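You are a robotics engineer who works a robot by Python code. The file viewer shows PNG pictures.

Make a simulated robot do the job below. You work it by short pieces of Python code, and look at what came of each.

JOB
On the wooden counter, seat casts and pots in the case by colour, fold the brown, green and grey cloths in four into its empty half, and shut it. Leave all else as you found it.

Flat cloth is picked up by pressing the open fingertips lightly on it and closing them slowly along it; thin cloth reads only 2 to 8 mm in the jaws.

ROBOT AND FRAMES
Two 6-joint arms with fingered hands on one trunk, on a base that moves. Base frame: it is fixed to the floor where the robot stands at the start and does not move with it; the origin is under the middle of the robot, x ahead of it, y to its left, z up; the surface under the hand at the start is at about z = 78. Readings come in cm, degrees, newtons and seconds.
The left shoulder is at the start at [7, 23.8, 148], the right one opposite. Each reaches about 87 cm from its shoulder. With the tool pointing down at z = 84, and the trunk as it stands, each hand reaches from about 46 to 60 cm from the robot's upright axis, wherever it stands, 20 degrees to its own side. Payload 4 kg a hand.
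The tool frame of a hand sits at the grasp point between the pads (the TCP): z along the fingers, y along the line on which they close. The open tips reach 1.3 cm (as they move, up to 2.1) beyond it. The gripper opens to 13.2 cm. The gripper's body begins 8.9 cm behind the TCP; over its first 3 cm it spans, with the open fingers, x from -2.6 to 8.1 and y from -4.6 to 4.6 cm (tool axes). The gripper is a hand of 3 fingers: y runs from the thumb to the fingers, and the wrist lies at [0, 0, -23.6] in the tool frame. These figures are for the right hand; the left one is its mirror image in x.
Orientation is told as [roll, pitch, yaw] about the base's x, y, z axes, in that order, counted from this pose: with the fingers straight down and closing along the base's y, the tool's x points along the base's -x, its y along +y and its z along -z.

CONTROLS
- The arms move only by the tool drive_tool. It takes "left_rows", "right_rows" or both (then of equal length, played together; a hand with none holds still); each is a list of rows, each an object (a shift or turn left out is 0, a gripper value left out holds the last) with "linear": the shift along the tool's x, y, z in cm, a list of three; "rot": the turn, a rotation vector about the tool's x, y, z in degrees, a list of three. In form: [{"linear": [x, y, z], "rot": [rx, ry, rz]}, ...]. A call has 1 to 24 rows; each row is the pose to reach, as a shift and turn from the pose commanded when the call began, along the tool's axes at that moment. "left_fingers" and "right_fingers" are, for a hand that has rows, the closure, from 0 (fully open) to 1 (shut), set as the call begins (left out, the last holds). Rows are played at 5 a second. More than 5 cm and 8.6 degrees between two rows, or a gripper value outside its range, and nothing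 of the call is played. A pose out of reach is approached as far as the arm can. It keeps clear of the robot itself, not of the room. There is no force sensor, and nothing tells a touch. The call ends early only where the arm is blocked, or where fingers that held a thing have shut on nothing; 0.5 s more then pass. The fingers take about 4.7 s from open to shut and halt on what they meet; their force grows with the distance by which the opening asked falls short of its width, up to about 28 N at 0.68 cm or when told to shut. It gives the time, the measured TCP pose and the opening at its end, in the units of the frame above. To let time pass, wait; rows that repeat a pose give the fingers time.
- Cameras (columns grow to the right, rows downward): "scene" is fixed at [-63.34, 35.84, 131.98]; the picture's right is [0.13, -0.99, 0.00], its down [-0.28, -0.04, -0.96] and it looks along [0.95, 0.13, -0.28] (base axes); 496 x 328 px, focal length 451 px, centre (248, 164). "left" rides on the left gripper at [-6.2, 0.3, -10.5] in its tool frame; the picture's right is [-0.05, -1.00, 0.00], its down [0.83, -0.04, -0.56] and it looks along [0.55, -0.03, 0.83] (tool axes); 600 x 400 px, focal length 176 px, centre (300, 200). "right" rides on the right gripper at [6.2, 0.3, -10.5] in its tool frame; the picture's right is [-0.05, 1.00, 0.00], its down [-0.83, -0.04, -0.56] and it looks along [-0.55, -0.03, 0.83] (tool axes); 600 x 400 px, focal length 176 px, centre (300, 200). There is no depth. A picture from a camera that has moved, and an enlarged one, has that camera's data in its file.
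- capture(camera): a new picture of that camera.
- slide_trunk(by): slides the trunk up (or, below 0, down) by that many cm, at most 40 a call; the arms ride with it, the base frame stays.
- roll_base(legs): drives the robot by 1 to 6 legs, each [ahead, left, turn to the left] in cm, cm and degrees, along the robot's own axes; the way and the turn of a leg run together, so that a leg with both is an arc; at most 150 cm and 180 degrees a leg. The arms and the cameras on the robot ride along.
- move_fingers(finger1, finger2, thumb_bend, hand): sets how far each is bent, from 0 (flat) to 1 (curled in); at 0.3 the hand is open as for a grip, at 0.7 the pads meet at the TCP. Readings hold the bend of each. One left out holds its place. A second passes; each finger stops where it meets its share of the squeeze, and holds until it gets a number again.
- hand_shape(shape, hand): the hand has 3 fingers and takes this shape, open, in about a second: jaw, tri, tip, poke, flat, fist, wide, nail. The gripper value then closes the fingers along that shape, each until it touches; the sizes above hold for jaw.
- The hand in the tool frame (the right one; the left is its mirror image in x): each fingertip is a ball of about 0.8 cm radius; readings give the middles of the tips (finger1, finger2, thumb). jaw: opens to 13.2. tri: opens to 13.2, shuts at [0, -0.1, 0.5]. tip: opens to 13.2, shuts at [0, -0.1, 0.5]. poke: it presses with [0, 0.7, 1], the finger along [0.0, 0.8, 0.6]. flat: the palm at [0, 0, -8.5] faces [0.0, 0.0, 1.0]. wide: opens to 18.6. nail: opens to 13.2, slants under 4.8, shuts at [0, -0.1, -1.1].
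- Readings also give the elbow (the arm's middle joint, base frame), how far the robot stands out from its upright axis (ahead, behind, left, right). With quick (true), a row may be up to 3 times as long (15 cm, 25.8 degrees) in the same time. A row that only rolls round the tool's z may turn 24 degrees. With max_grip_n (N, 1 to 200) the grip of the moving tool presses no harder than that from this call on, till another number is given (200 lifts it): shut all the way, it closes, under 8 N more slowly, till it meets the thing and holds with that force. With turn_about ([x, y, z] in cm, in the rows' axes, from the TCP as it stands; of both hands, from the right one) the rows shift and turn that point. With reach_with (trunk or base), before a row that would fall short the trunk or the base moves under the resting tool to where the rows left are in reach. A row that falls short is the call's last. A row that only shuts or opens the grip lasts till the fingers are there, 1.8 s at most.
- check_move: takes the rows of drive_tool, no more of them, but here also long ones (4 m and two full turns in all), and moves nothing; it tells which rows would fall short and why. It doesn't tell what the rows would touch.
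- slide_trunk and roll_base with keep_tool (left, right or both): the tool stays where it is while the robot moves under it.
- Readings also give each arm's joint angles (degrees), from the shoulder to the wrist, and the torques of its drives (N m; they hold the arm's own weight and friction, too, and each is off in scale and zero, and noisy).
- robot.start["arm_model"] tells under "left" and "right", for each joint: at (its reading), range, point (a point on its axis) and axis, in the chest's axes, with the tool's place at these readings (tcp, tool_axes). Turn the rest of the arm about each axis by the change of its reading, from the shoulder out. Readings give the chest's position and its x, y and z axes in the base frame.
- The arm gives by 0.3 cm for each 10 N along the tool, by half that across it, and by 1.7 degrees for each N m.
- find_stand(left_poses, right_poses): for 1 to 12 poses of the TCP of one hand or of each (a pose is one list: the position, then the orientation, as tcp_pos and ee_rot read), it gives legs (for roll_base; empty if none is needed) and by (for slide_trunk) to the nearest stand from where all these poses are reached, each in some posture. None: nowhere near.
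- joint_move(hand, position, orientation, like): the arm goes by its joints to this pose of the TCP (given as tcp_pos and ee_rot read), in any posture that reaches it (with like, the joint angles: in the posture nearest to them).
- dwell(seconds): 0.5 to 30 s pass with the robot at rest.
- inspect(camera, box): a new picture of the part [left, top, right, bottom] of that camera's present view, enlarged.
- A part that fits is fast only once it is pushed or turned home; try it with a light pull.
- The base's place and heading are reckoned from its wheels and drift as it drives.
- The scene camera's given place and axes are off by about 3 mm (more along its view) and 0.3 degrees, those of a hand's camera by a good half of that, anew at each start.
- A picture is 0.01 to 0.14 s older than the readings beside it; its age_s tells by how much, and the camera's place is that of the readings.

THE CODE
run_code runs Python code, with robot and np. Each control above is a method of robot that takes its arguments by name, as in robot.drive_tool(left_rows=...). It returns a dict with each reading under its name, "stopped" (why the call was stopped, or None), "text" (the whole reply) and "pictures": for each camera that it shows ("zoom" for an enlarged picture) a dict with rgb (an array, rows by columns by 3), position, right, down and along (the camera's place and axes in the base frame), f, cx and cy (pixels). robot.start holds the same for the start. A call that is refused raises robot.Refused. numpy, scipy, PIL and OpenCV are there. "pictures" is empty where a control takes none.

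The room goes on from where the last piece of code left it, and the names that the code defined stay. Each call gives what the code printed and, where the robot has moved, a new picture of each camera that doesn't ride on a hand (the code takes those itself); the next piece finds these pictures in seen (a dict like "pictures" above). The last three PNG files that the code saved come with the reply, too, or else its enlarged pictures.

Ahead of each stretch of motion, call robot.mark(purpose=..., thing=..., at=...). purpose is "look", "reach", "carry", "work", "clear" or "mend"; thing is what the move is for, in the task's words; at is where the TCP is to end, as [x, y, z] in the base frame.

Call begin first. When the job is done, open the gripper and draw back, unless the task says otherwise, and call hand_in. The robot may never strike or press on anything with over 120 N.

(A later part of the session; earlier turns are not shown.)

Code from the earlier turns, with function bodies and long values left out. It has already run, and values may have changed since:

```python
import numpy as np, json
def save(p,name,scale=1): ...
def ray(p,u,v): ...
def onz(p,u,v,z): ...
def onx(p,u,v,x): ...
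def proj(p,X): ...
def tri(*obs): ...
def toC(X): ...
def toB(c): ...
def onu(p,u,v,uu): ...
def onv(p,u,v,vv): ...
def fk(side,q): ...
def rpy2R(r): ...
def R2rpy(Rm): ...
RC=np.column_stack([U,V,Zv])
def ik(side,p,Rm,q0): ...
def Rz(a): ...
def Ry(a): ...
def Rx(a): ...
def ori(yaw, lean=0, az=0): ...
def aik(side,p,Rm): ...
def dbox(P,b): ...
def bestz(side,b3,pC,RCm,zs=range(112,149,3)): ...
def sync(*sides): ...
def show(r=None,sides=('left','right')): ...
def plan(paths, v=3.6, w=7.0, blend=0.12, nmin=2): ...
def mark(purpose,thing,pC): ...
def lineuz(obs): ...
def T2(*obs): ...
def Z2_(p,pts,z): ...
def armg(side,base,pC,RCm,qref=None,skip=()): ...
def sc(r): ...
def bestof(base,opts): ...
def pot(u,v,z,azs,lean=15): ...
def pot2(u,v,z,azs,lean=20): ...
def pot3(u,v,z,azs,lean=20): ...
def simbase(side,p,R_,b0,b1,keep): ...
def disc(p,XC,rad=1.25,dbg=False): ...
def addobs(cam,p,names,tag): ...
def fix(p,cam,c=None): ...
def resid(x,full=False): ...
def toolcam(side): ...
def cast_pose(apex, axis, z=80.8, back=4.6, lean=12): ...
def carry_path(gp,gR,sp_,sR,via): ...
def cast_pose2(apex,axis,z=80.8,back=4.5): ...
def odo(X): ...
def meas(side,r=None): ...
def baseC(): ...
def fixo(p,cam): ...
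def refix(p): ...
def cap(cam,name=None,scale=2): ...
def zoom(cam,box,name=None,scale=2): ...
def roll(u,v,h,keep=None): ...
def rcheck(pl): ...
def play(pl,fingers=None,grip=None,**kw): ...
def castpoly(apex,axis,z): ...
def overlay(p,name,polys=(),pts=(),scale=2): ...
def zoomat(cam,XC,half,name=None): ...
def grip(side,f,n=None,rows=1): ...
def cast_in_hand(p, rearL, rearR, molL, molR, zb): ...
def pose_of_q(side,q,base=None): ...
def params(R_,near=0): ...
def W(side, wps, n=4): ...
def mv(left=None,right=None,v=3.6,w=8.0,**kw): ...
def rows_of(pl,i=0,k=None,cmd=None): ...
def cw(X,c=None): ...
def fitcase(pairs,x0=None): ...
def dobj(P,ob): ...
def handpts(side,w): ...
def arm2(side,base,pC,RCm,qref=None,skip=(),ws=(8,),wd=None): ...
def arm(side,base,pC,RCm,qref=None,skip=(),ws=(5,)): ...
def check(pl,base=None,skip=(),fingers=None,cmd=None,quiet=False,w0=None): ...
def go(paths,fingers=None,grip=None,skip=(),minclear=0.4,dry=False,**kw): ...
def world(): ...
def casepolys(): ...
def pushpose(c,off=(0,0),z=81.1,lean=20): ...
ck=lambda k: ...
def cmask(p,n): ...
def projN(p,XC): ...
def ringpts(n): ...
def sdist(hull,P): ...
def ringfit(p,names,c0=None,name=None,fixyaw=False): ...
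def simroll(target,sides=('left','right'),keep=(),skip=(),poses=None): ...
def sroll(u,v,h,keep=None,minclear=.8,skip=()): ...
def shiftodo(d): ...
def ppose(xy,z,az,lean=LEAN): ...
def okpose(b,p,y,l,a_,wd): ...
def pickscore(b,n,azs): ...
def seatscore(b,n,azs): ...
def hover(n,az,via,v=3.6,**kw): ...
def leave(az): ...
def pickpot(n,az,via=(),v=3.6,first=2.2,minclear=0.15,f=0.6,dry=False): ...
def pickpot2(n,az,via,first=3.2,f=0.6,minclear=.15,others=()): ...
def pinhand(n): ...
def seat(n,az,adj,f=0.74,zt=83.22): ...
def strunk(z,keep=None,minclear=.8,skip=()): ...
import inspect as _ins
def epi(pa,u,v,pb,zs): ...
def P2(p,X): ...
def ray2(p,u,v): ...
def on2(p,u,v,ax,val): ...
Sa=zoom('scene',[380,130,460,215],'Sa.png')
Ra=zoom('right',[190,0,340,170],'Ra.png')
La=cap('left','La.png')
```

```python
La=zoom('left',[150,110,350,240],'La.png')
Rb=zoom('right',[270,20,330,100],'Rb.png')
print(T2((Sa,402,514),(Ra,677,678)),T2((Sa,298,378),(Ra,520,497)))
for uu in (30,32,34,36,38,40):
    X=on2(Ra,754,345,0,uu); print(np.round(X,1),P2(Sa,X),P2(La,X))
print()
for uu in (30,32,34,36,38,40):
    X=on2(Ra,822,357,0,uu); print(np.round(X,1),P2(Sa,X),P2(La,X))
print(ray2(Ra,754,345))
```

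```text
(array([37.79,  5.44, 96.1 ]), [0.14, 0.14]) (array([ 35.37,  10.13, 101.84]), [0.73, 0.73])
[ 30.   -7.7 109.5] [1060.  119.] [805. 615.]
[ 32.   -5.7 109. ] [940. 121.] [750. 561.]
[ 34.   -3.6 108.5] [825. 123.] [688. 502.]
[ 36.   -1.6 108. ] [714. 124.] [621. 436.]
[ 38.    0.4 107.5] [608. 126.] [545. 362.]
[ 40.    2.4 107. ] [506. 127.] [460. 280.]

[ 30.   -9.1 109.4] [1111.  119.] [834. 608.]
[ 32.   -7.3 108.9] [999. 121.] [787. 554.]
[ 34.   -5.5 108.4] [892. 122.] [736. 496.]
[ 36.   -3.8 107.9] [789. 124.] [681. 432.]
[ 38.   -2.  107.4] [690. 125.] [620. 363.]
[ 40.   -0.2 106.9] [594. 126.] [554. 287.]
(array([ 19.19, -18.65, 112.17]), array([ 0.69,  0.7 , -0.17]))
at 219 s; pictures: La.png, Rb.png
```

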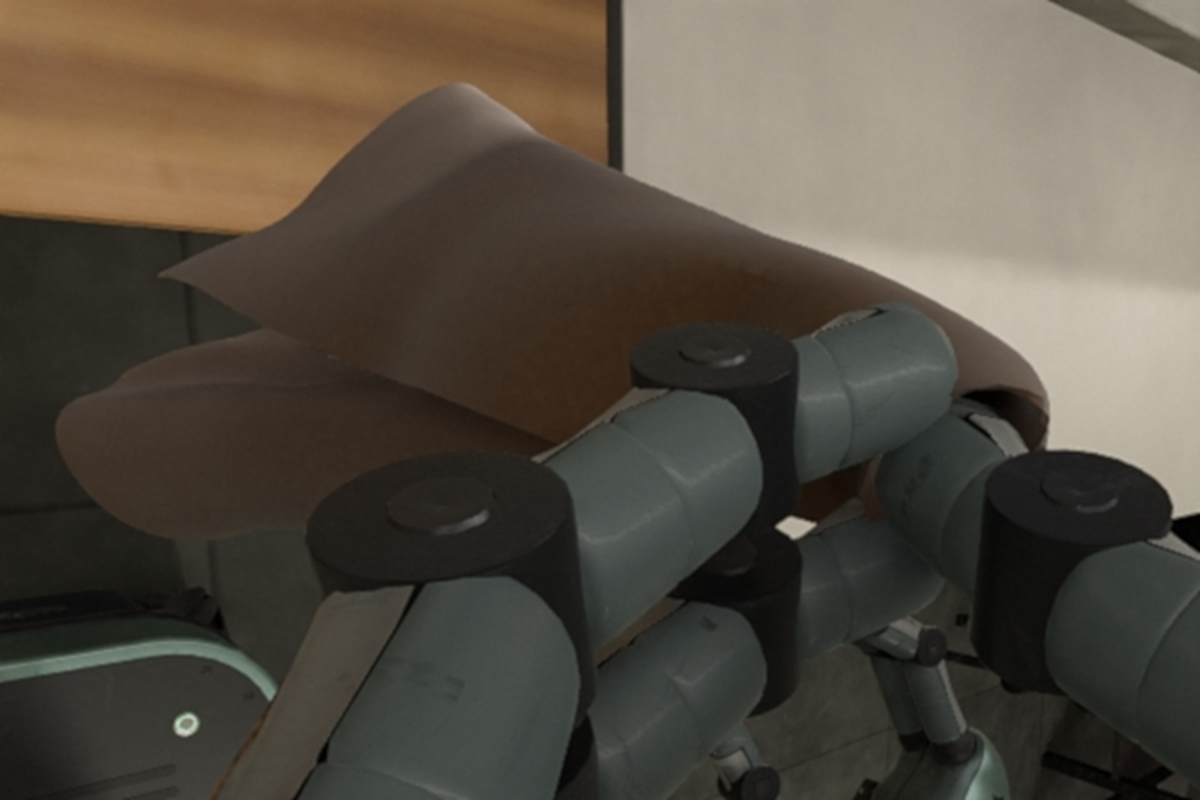

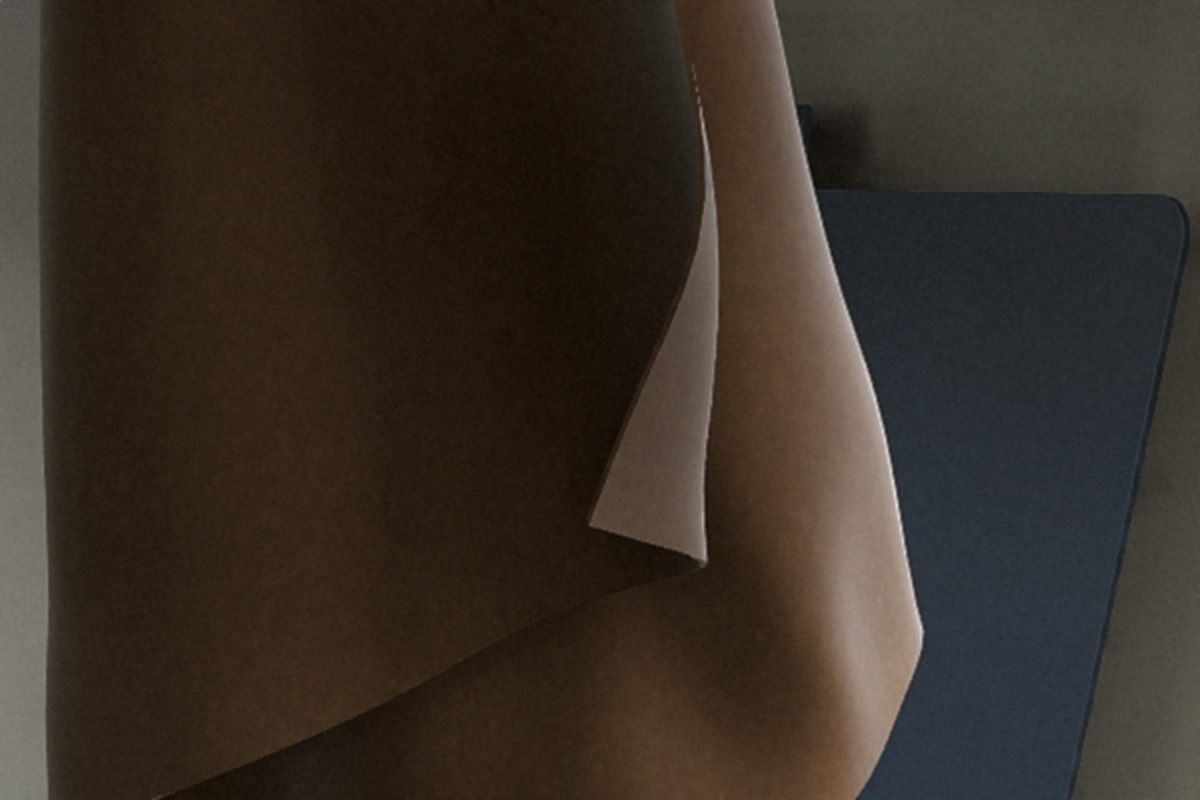

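```python
mark('reach','brown cloth',[37,0,108.5])
r=mv(right=[([30.5,-7.5,108.5],-128,78,52)],v=2.5)
Rc=zoomat('right',[37.5,0,108],45,'Rc.png')
Rd=cap('right','Rd.png')
```

```text
right 5 rows; [] margin (21.4, 5, array([-20.,   2.,   0., 107.,  79., -52.,   6.])) dq 6 end [-20.   2.   0. 107.  79. -52.   6.]
t 220.6 stopped None base [-13.9  -0.9   0.  149.1]
  right [ 30.69  -7.59 108.44] z [ 0.6   0.77 -0.21] y [ 0.79 -0.62 -0.  ] w 4.15 q [-19.7, 2.4, 0.0, 107.1, 78.8, -51.5, 6.4] err [ 0.19 -0.09 -0.06]
at 221 s; pictures: scene, Rc.png, Rd.png
```

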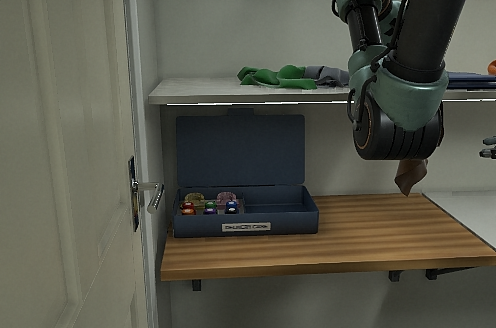

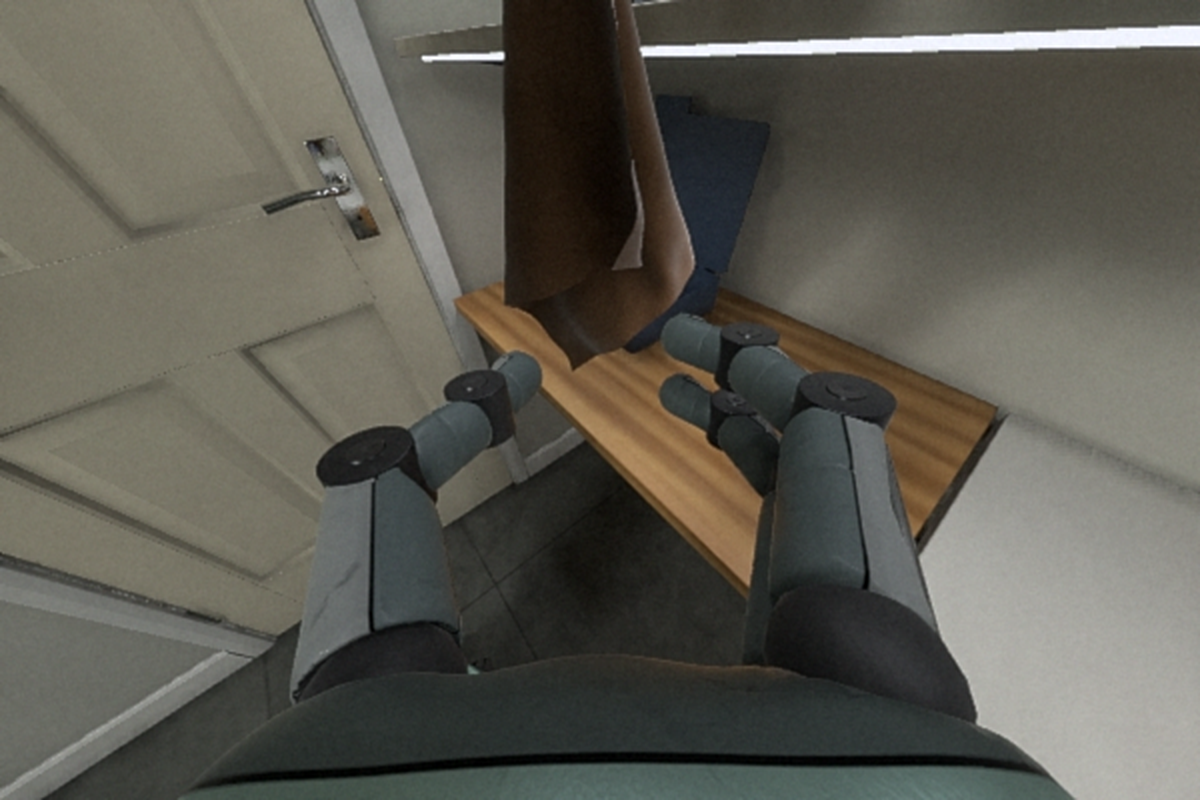

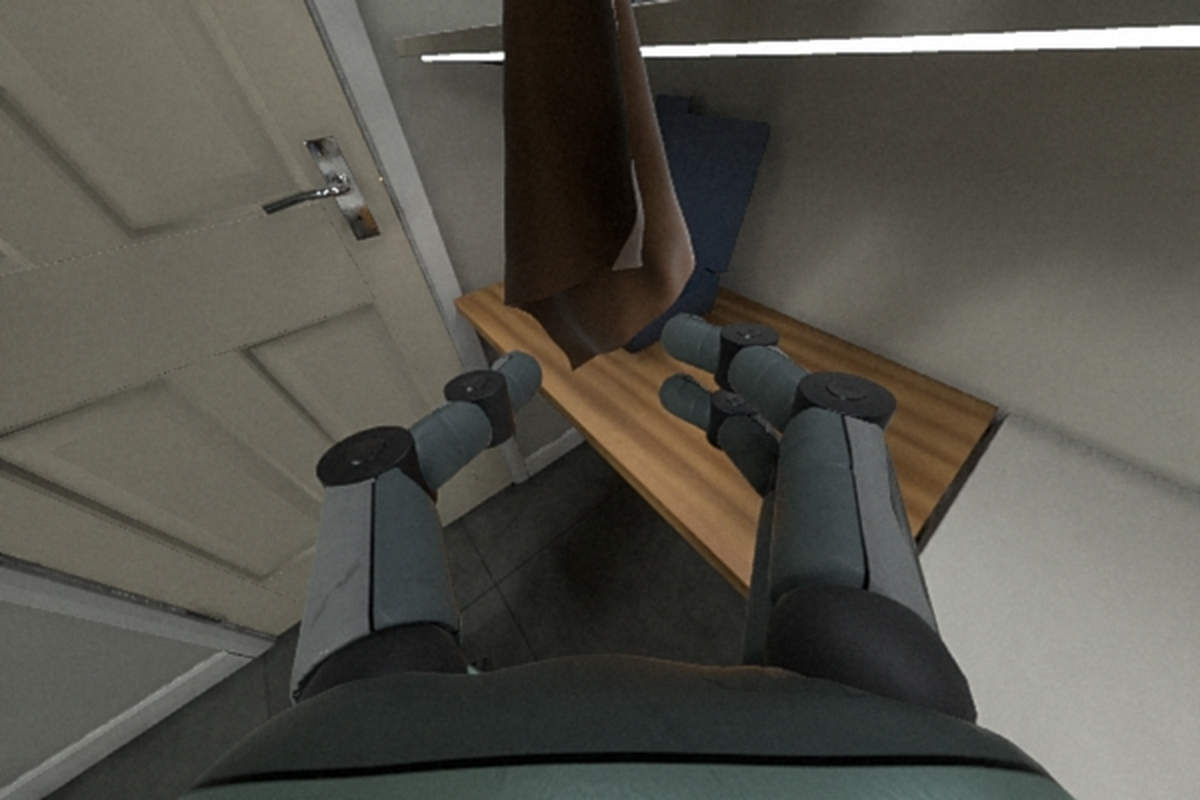

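```python
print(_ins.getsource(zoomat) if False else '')
Rc=zoom('right',[265,70,355,160],'Rc.png')
print(P2(Rd,[37.5,0,108]), T2((Rd,611,269),(Ra,754,345)), T2((Rd,642,267),(Ra,822,357)))
```

```text
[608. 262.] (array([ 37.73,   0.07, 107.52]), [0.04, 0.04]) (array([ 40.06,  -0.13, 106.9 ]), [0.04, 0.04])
at 221 s; pictures: Rc.png
```

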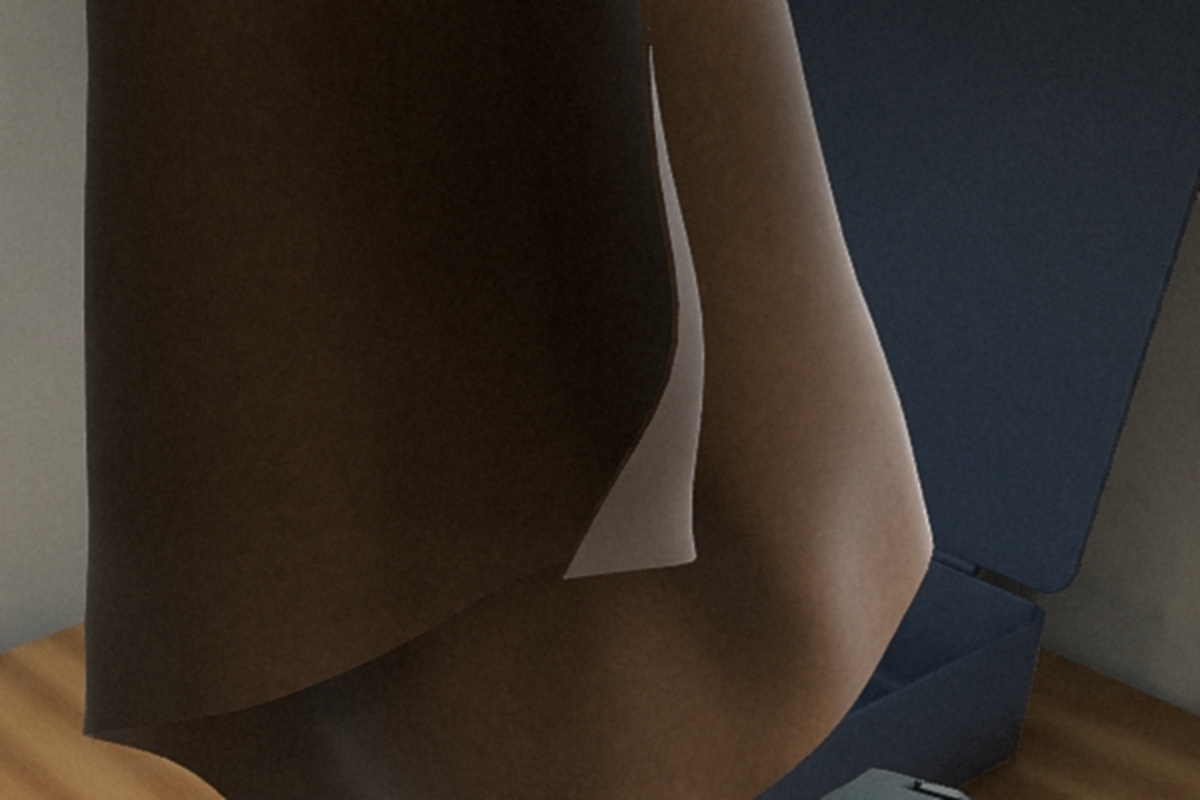

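```python
r=mv(right=[([36.2,-3.6,108.9],-131,78,49),([38.9,-0.4,108.3],-131,78,49)],v=2.2)
Rc=zoom('right',[230,110,370,230],'Rc.png')
```

```text
right 7 rows; [] margin (-6.9, 7, array([ -6., -12.,   0.,  94.,  65., -50.,   6.])) dq 4 end [ -6. -12.   0.  94.  65. -50.   6.]
NOT RUN: right hand would fall short: row 6, 7 (row 6: the arm would meet the robot's body; short by 0.9 cm and 0.0 degrees; the last pose is in reach with the trunk moved by -55.0 cm; with reach_with the robot looks for a place from which the rows are in reach)
at 221 s; pictures: scene, Rc.png
```

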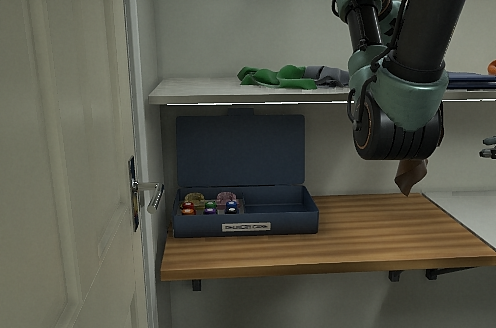

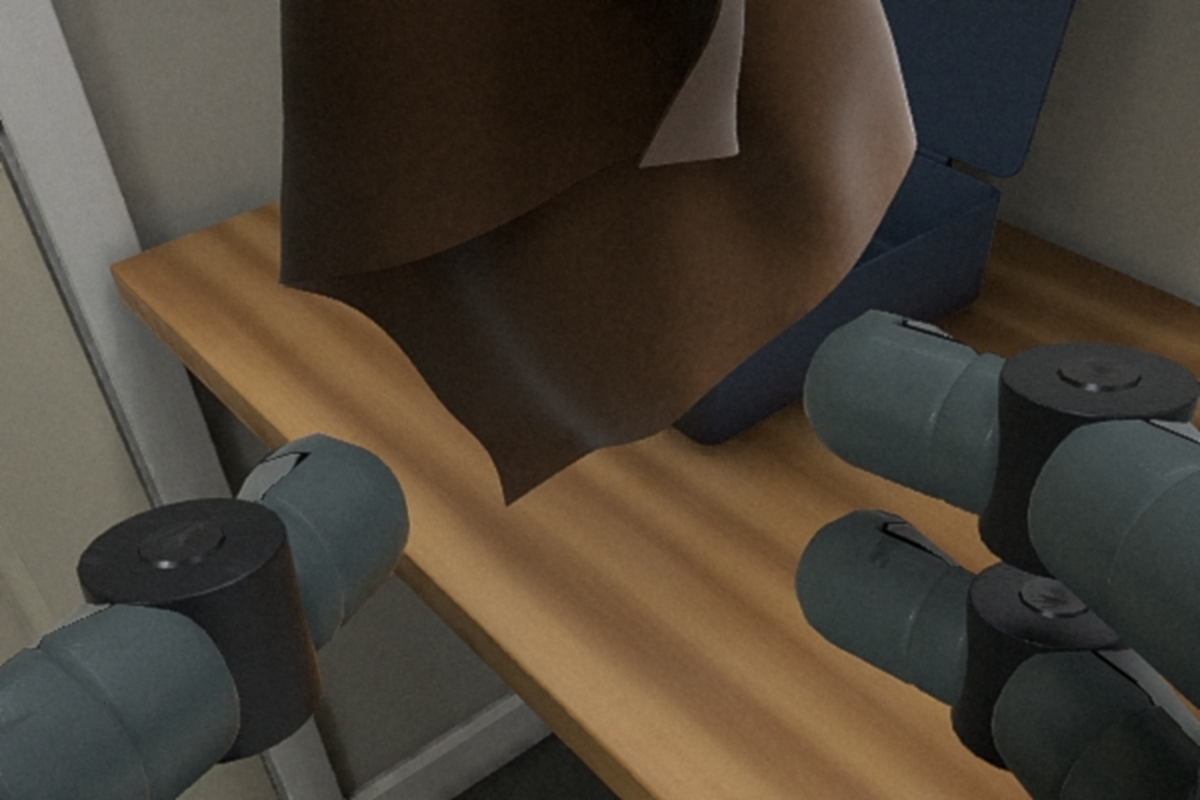

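```python
mark('carry','brown cloth',[37.3,2.9,125.9])
r=mv(left=[([37.3,2.9,125.9],38,52,-62)],v=1.2,w=5)
robot.dwell(seconds=0.7)
Rc=zoom('right',[250,70,390,190],'Rc.png')
Sa=zoom('scene',[390,130,470,215],'Sa.png')
```

```text
left 7 rows; [] margin (-2.2, 7, array([  16.,  -10.,    0.,  120.,   35., -105.,  148.])) dq 4 end [  16.  -10.    0.  120.   35. -105.  148.]
NOT RUN: left hand would fall short: row 7 (row 7: the arm would meet the robot's body; short by 0.4 cm and 3.0 degrees; the last pose is in reach with the trunk moved by -5.0 cm; with reach_with the robot looks for a place from which the rows are in reach)
at 221 s; pictures: scene, Rc.png, Sa.png
```

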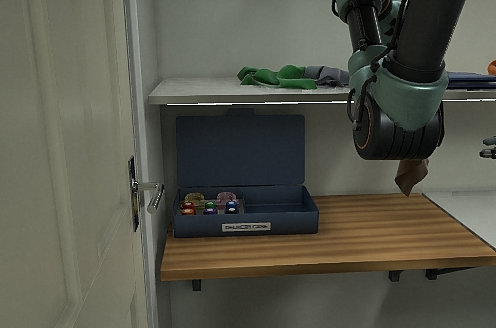

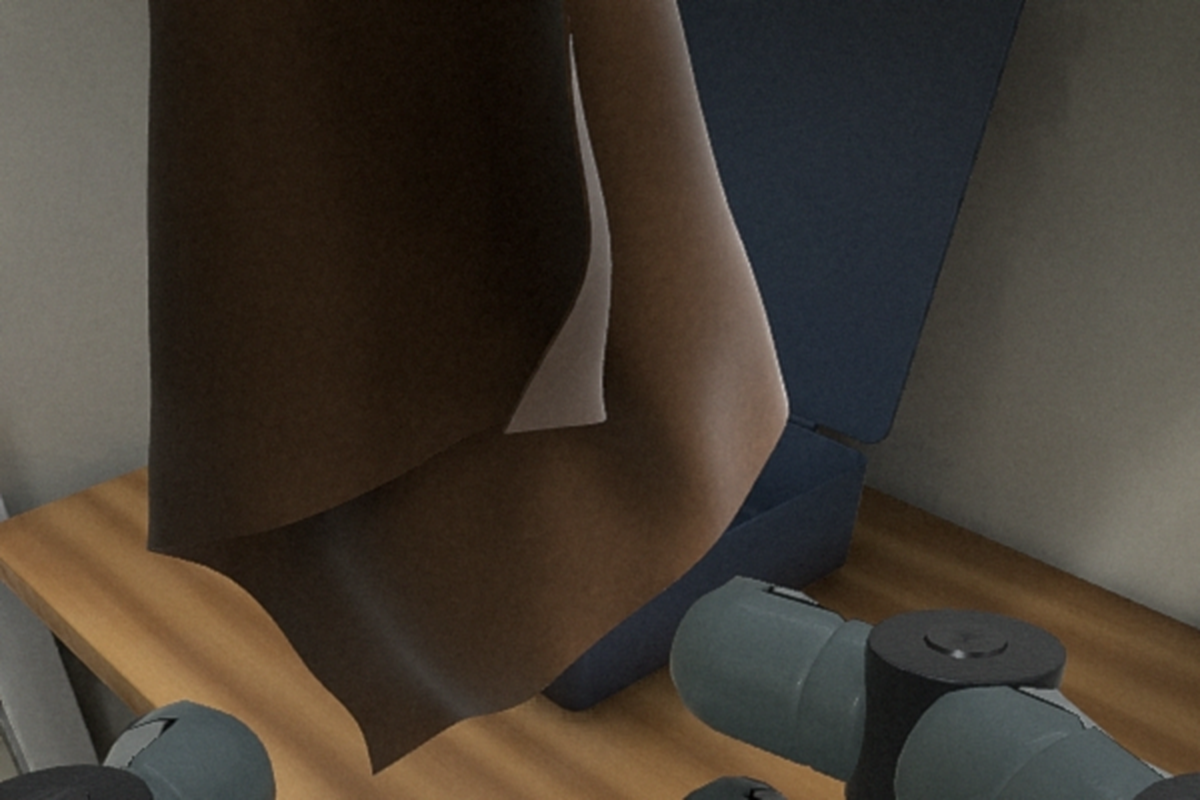

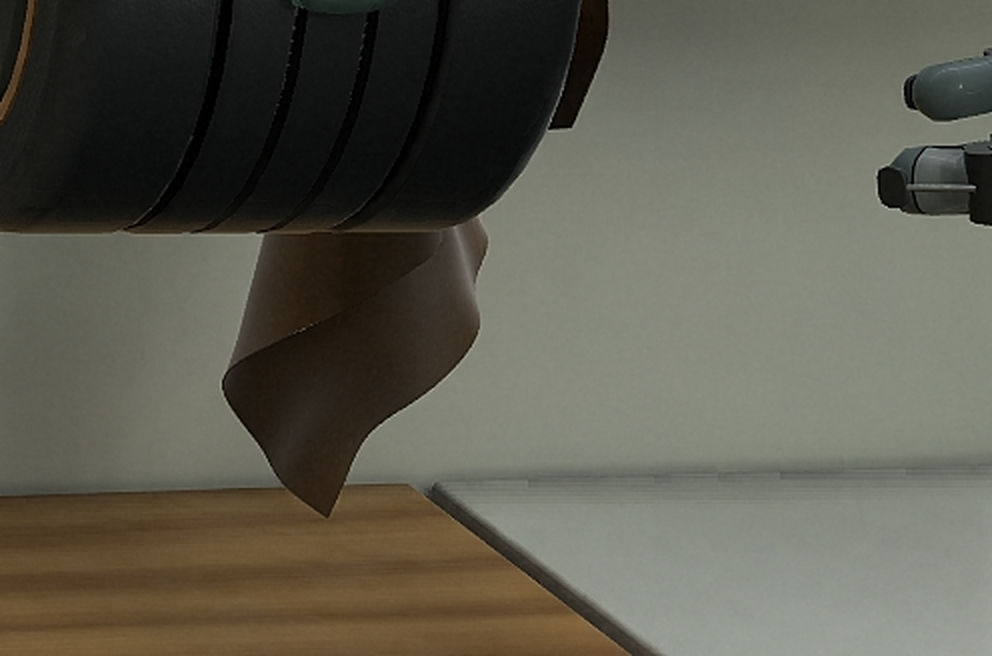

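```python
for p,y,l,a in [([37.3,3.0,125.9],36,57,-70),([37.3,3.0,125.9],40,60,-66),([39,2.5,125.9],38,60,-68)]:
    mv(left=[(p,y,l,a)],v=1.2,w=5,dry=True)
for p,a in [([39,-4.5,108.3],45),([39,-4.5,108.3],52),([41,-4.5,108.3],48)]:
    mv(right=[(p,-180+a,78,a)],dry=True)
```

```text
left 8 rows; [] margin (13.0, 8, array([  18.,   -3.,    0.,  115.,   50., -100.,  151.])) dq 4 end [  18.   -3.    0.  115.   50. -100.  151.]
left 8 rows; [] margin (12.0, 8, array([ 14.,  -3.,   0., 118.,  50., -95., 152.])) dq 4 end [ 14.  -3.   0. 118.  50. -95. 152.]
left 8 rows; [] margin (12.6, 8, array([ 18.,  -3.,   0., 113.,  51., -95., 150.])) dq 4 end [ 18.  -3.   0. 113.  51. -95. 150.]
right 4 rows; [] margin (2.9, 4, array([ -8.,  -7.,   0.,  96.,  68., -46.,   9.])) dq 4 end [ -8.  -7.   0.  96.  68. -46.   9.]
right 4 rows; [] margin (10.2, 4, array([ -5.,  -4.,   0.,  93.,  72., -53.,   7.])) dq 6 end [ -5.  -4.   0.  93.  72. -53.   7.]
right 5 rows; [] margin (6.9, 5, array([ -3.,  -5.,   0.,  92.,  70., -49.,   8.])) dq 4 end [ -3.  -5.   0.  92.  70. -49.   8.]
at 221 s; pictures: scene
```

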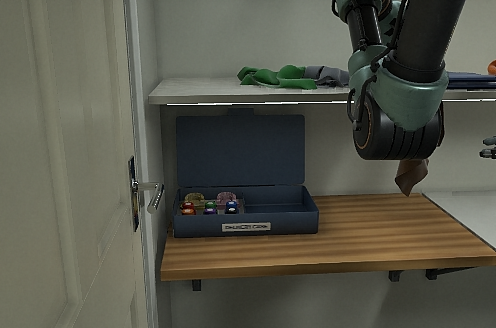

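```python
r=mv(left=[([37.3,3.0,125.9],38,58,-66)],v=1.2,w=5)
Rc=zoom('right',[250,70,390,190],'Rc.png')
Sa=zoom('scene',[390,130,470,215],'Sa.png')
```

```text
left 8 rows; [] margin (9.8, 8, array([ 15.,  -4.,   0., 118.,  48., -98., 151.])) dq 4 end [ 15.  -4.   0. 118.  48. -98. 151.]
t 223.3 stopped None base [-13.9  -1.    0.  149.1]
  left [ 37.62   3.01 125.86] z [ 0.34 -0.78 -0.53] y [-0.43  0.37 -0.82] w 0.0 q [15.4, -4.1, 0.0, 117.7, 47.7, -97.8, 150.9] err [ 0.32  0.01 -0.04]
at 225 s; pictures: scene, Rc.png, Sa.png
```

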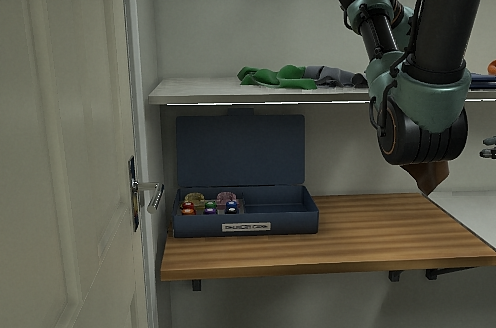

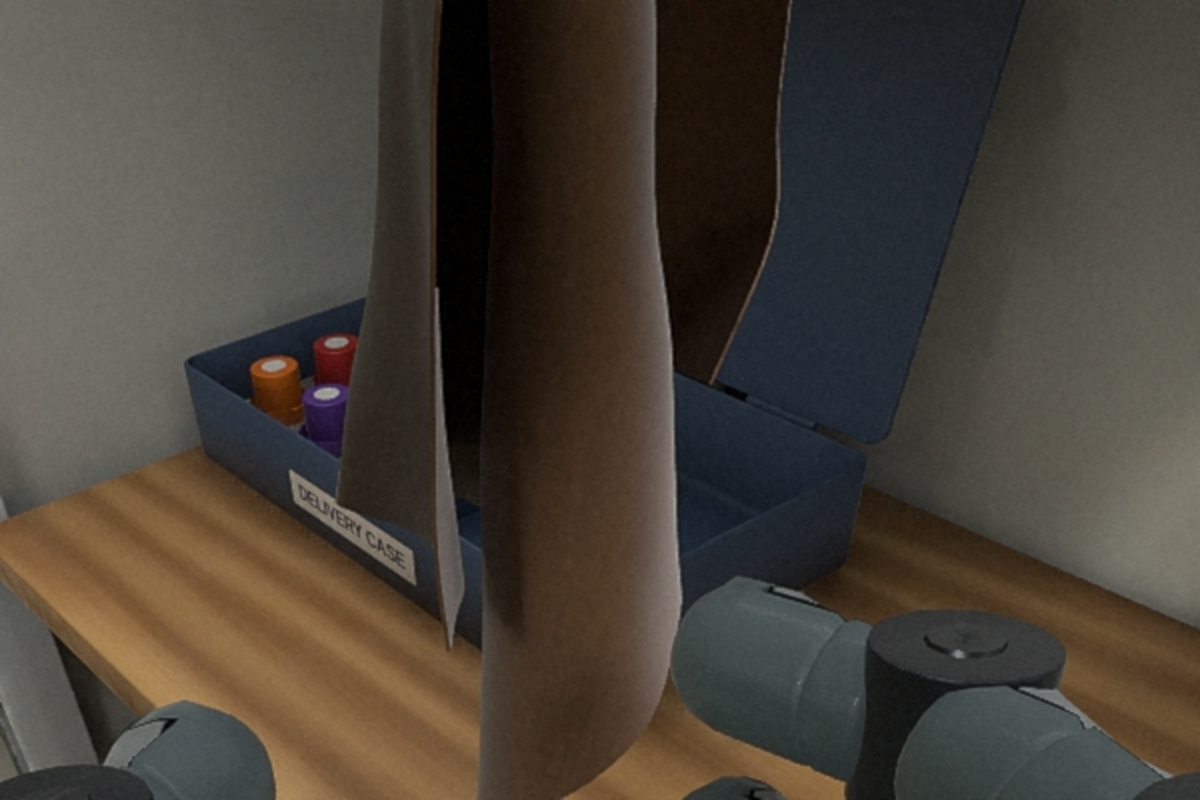

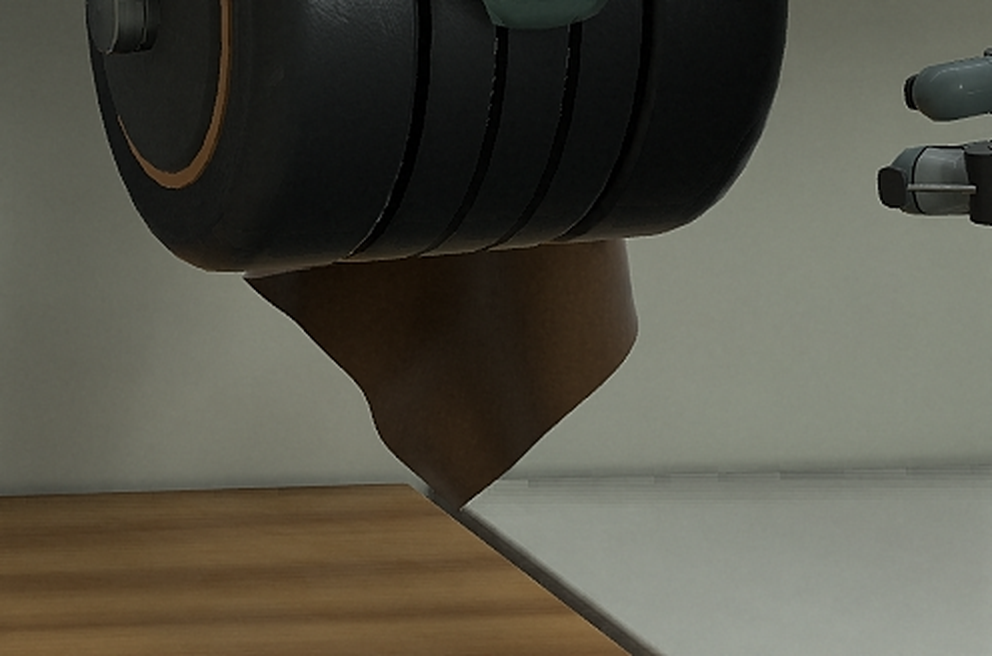

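```python
Rc=zoom('right',[240,70,390,210],'Rc.png')
La=zoom('left',[150,110,400,290],'La.png')
Rd=cap('right','Rd.png')
```

```text
at 227 s; pictures: Rc.png, La.png, Rd.png
```

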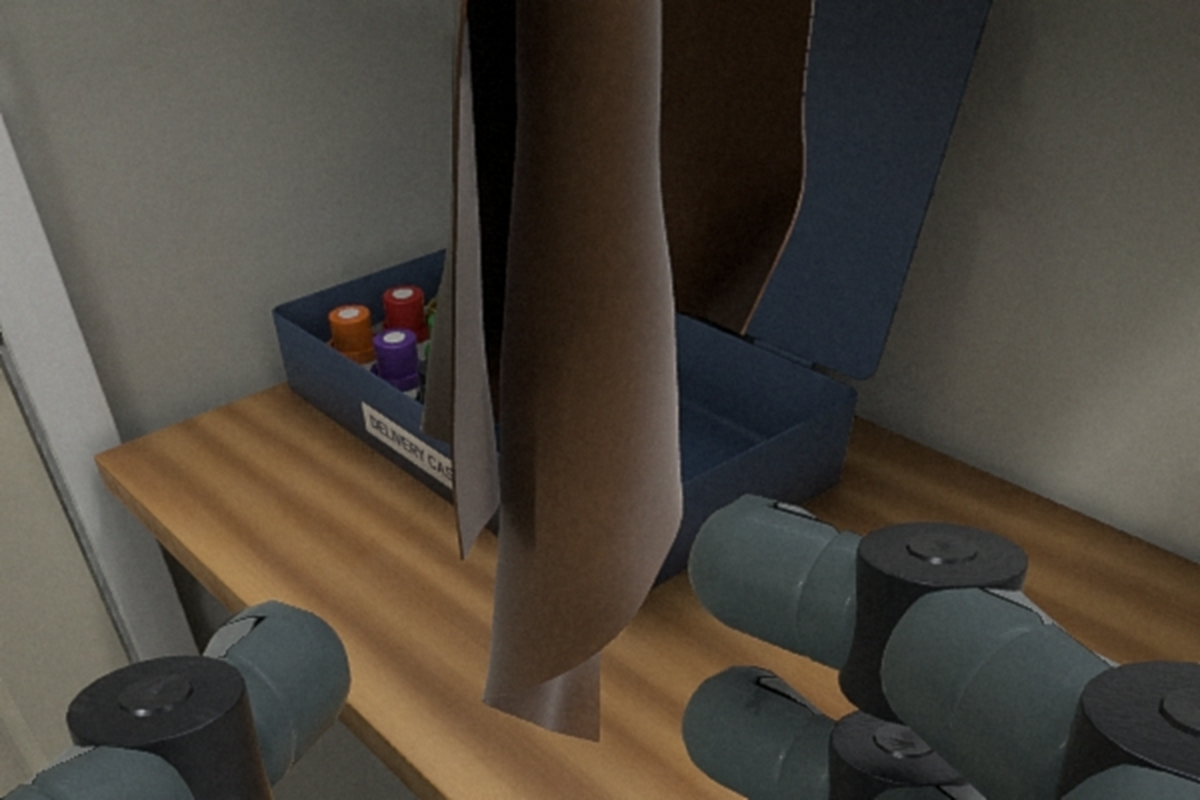

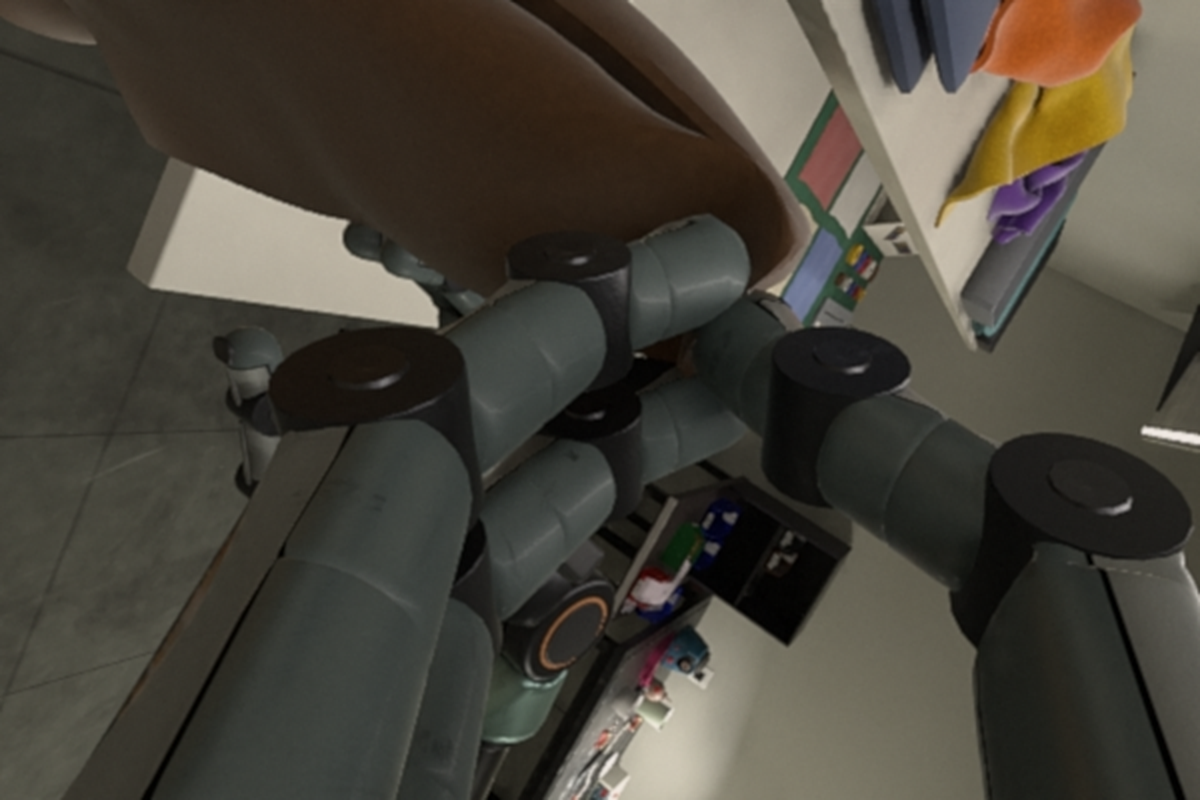

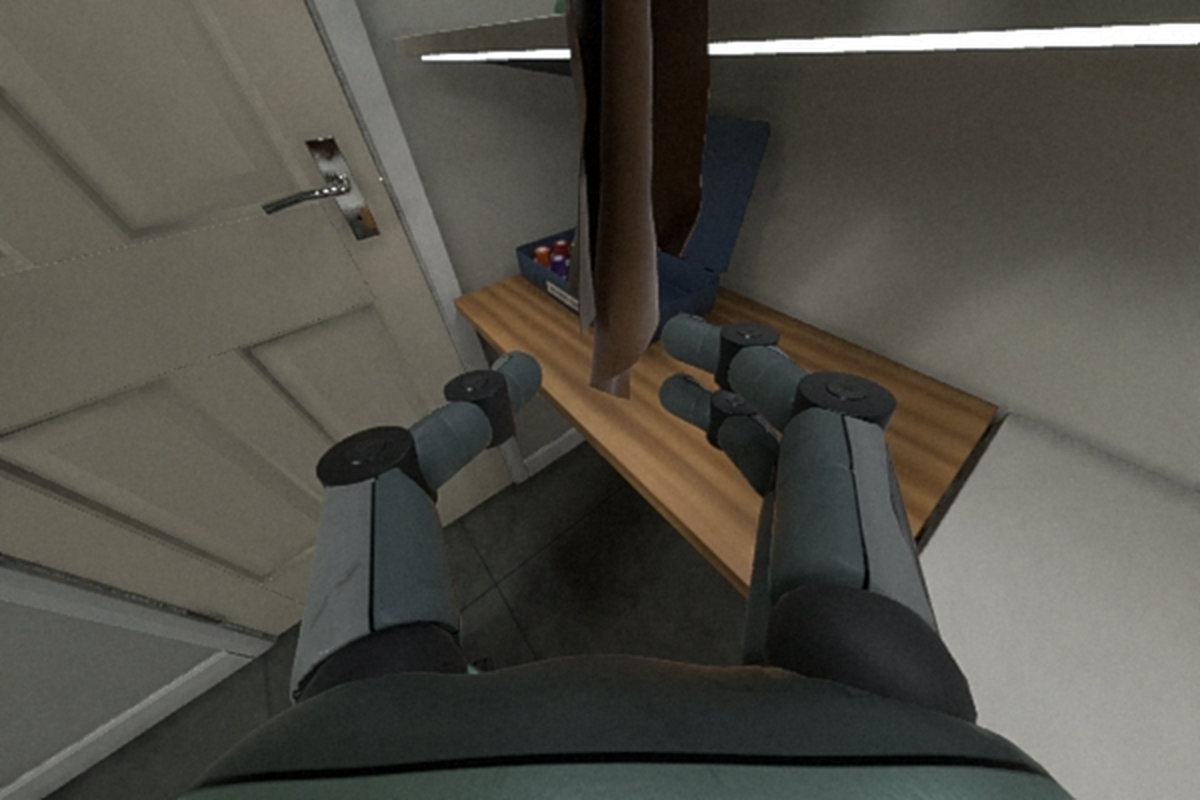

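```python
Rc=zoom('right',[240,70,390,210],'Rc.png')
La=zoom('left',[50,0,350,200],'La.png')
Sa=zoom('scene',[390,130,470,215],'Sa.png')
for z in (110,109,108,107,106,105):
    X=on2(Rc,463,558,2,z); print(np.round(X,1),P2(Sa,X),P2(La,X))
```

```text
[ 30.7  -7.  110. ] [943.  93.] [680. 734.]
[ 31.5  -5.8 109. ] [878. 124.] [645. 700.]
[ 32.3  -4.6 108. ] [813. 154.] [609. 663.]
[ 33.1  -3.4 107. ] [751. 183.] [570. 624.]
[ 33.9  -2.2 106. ] [689. 212.] [527. 581.]
[ 34.6  -1.  105. ] [629. 240.] [481. 535.]
at 227 s; pictures: Rc.png, La.png, Sa.png
```

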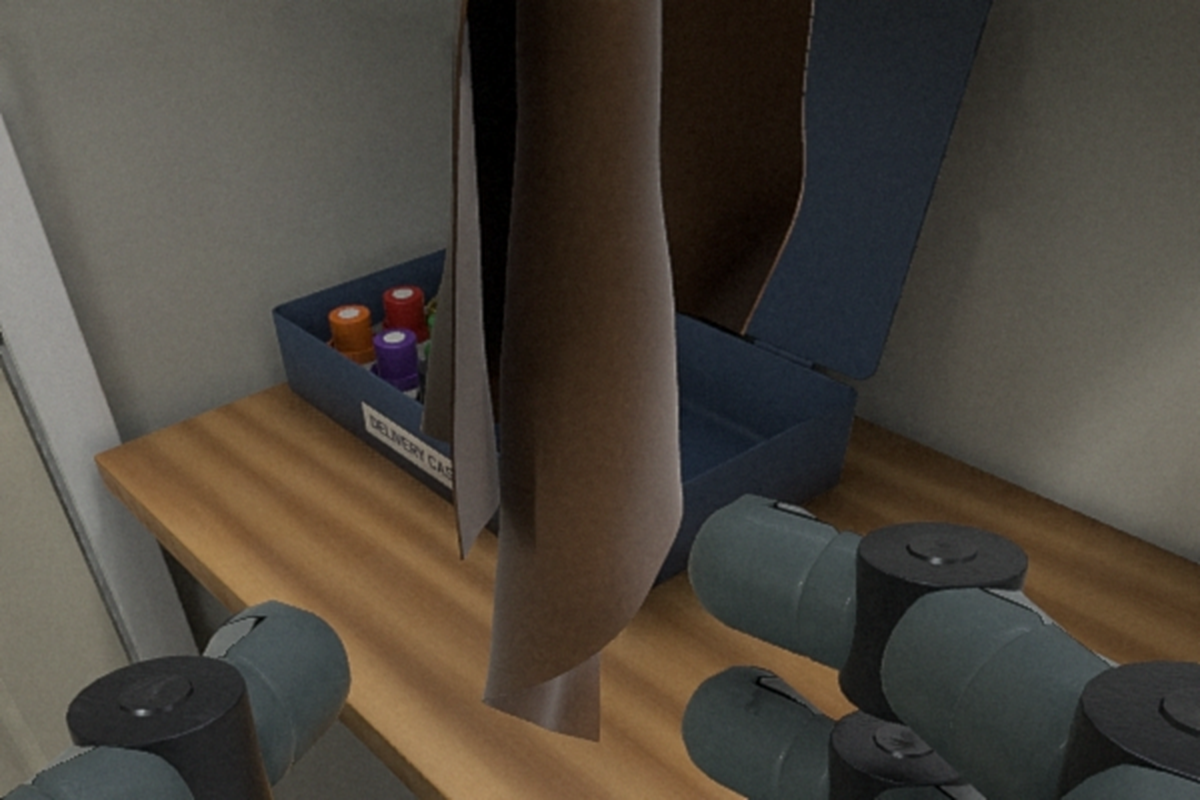

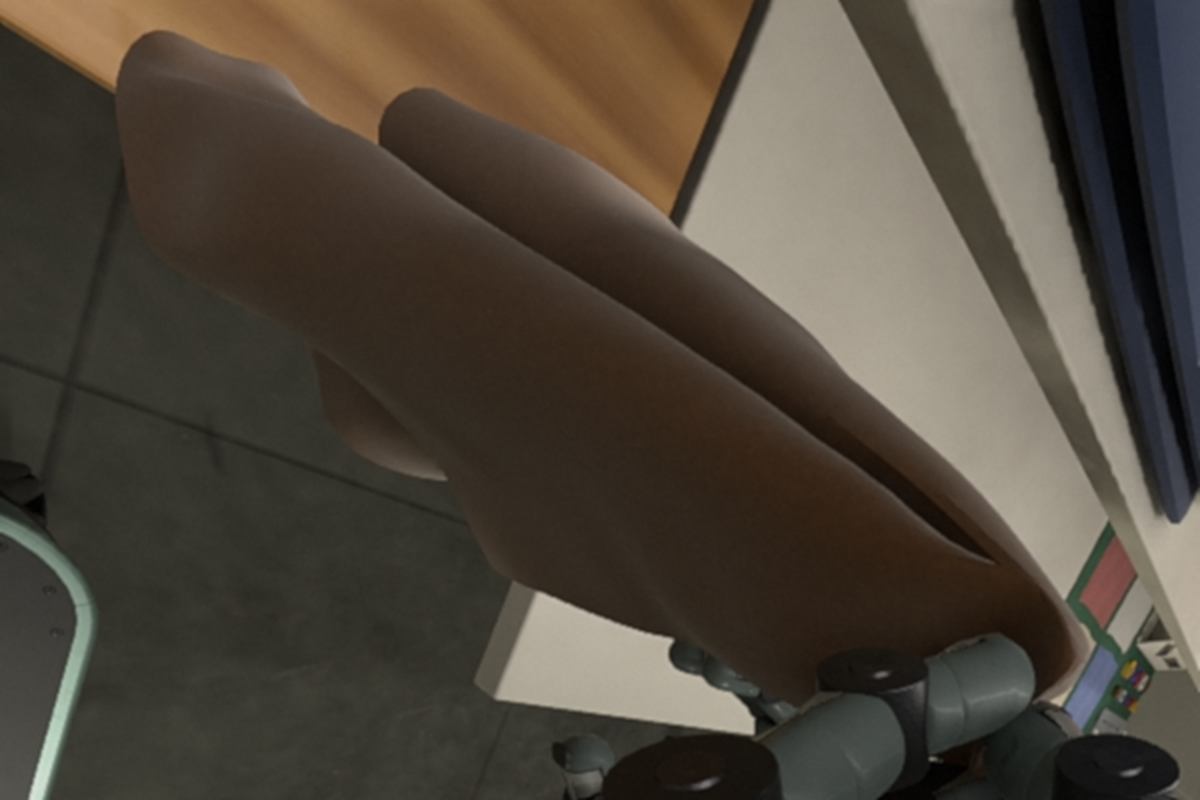

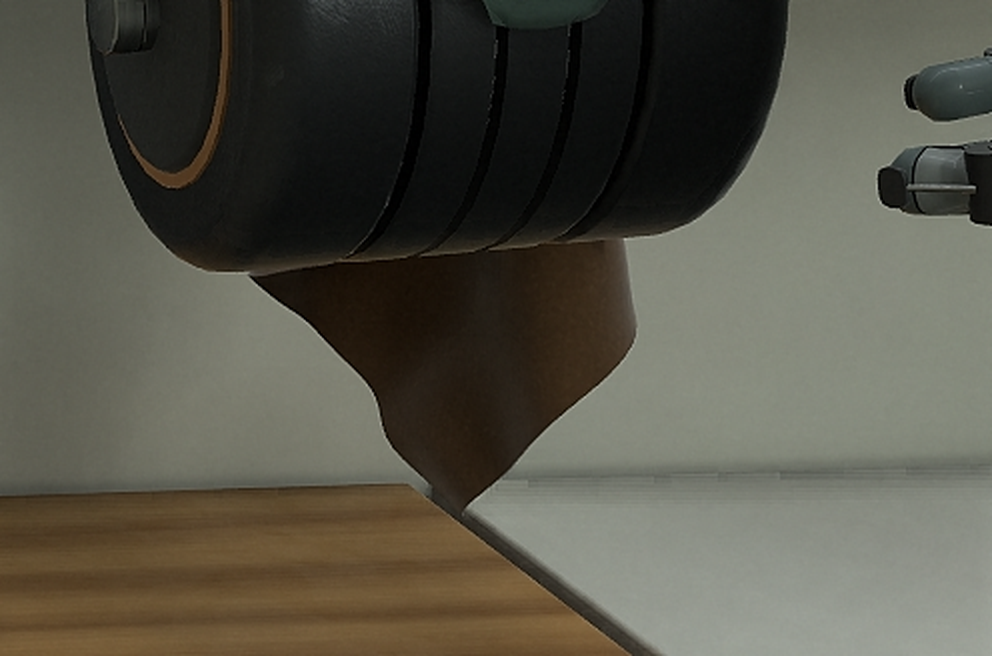

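```python
mark('work','brown cloth',[37.3,3.0,125.9])
r=mv(left=[([37.3,3.0,125.9],22,58,-66)],v=1.2,w=4)
import time; time.sleep(2.5)
Rc=zoom('right',[240,70,390,210],'Rc.png')
La=zoom('left',[50,0,350,260],'La.png')
Sa=zoom('scene',[390,130,470,215],'Sa.png')
```

```text
left 6 rows; [] margin (9.9, 1, array([ 15.,  -4.,   0., 118.,  48., -98., 150.])) dq 4 end [ 15.  -4.   0. 118.  48. -98. 135.]
t 228.6 stopped None base [-13.9  -1.    0.  149.1]
  left [ 37.57   2.97 125.81] z [ 0.34 -0.77 -0.53] y [-0.18  0.5  -0.85] w 0.0 q [15.4, -4.3, 0.0, 117.9, 47.2, -98.0, 134.5] err [ 0.27 -0.03 -0.09]
at 229 s; pictures: scene, Rc.png, La.png, Sa.png
```

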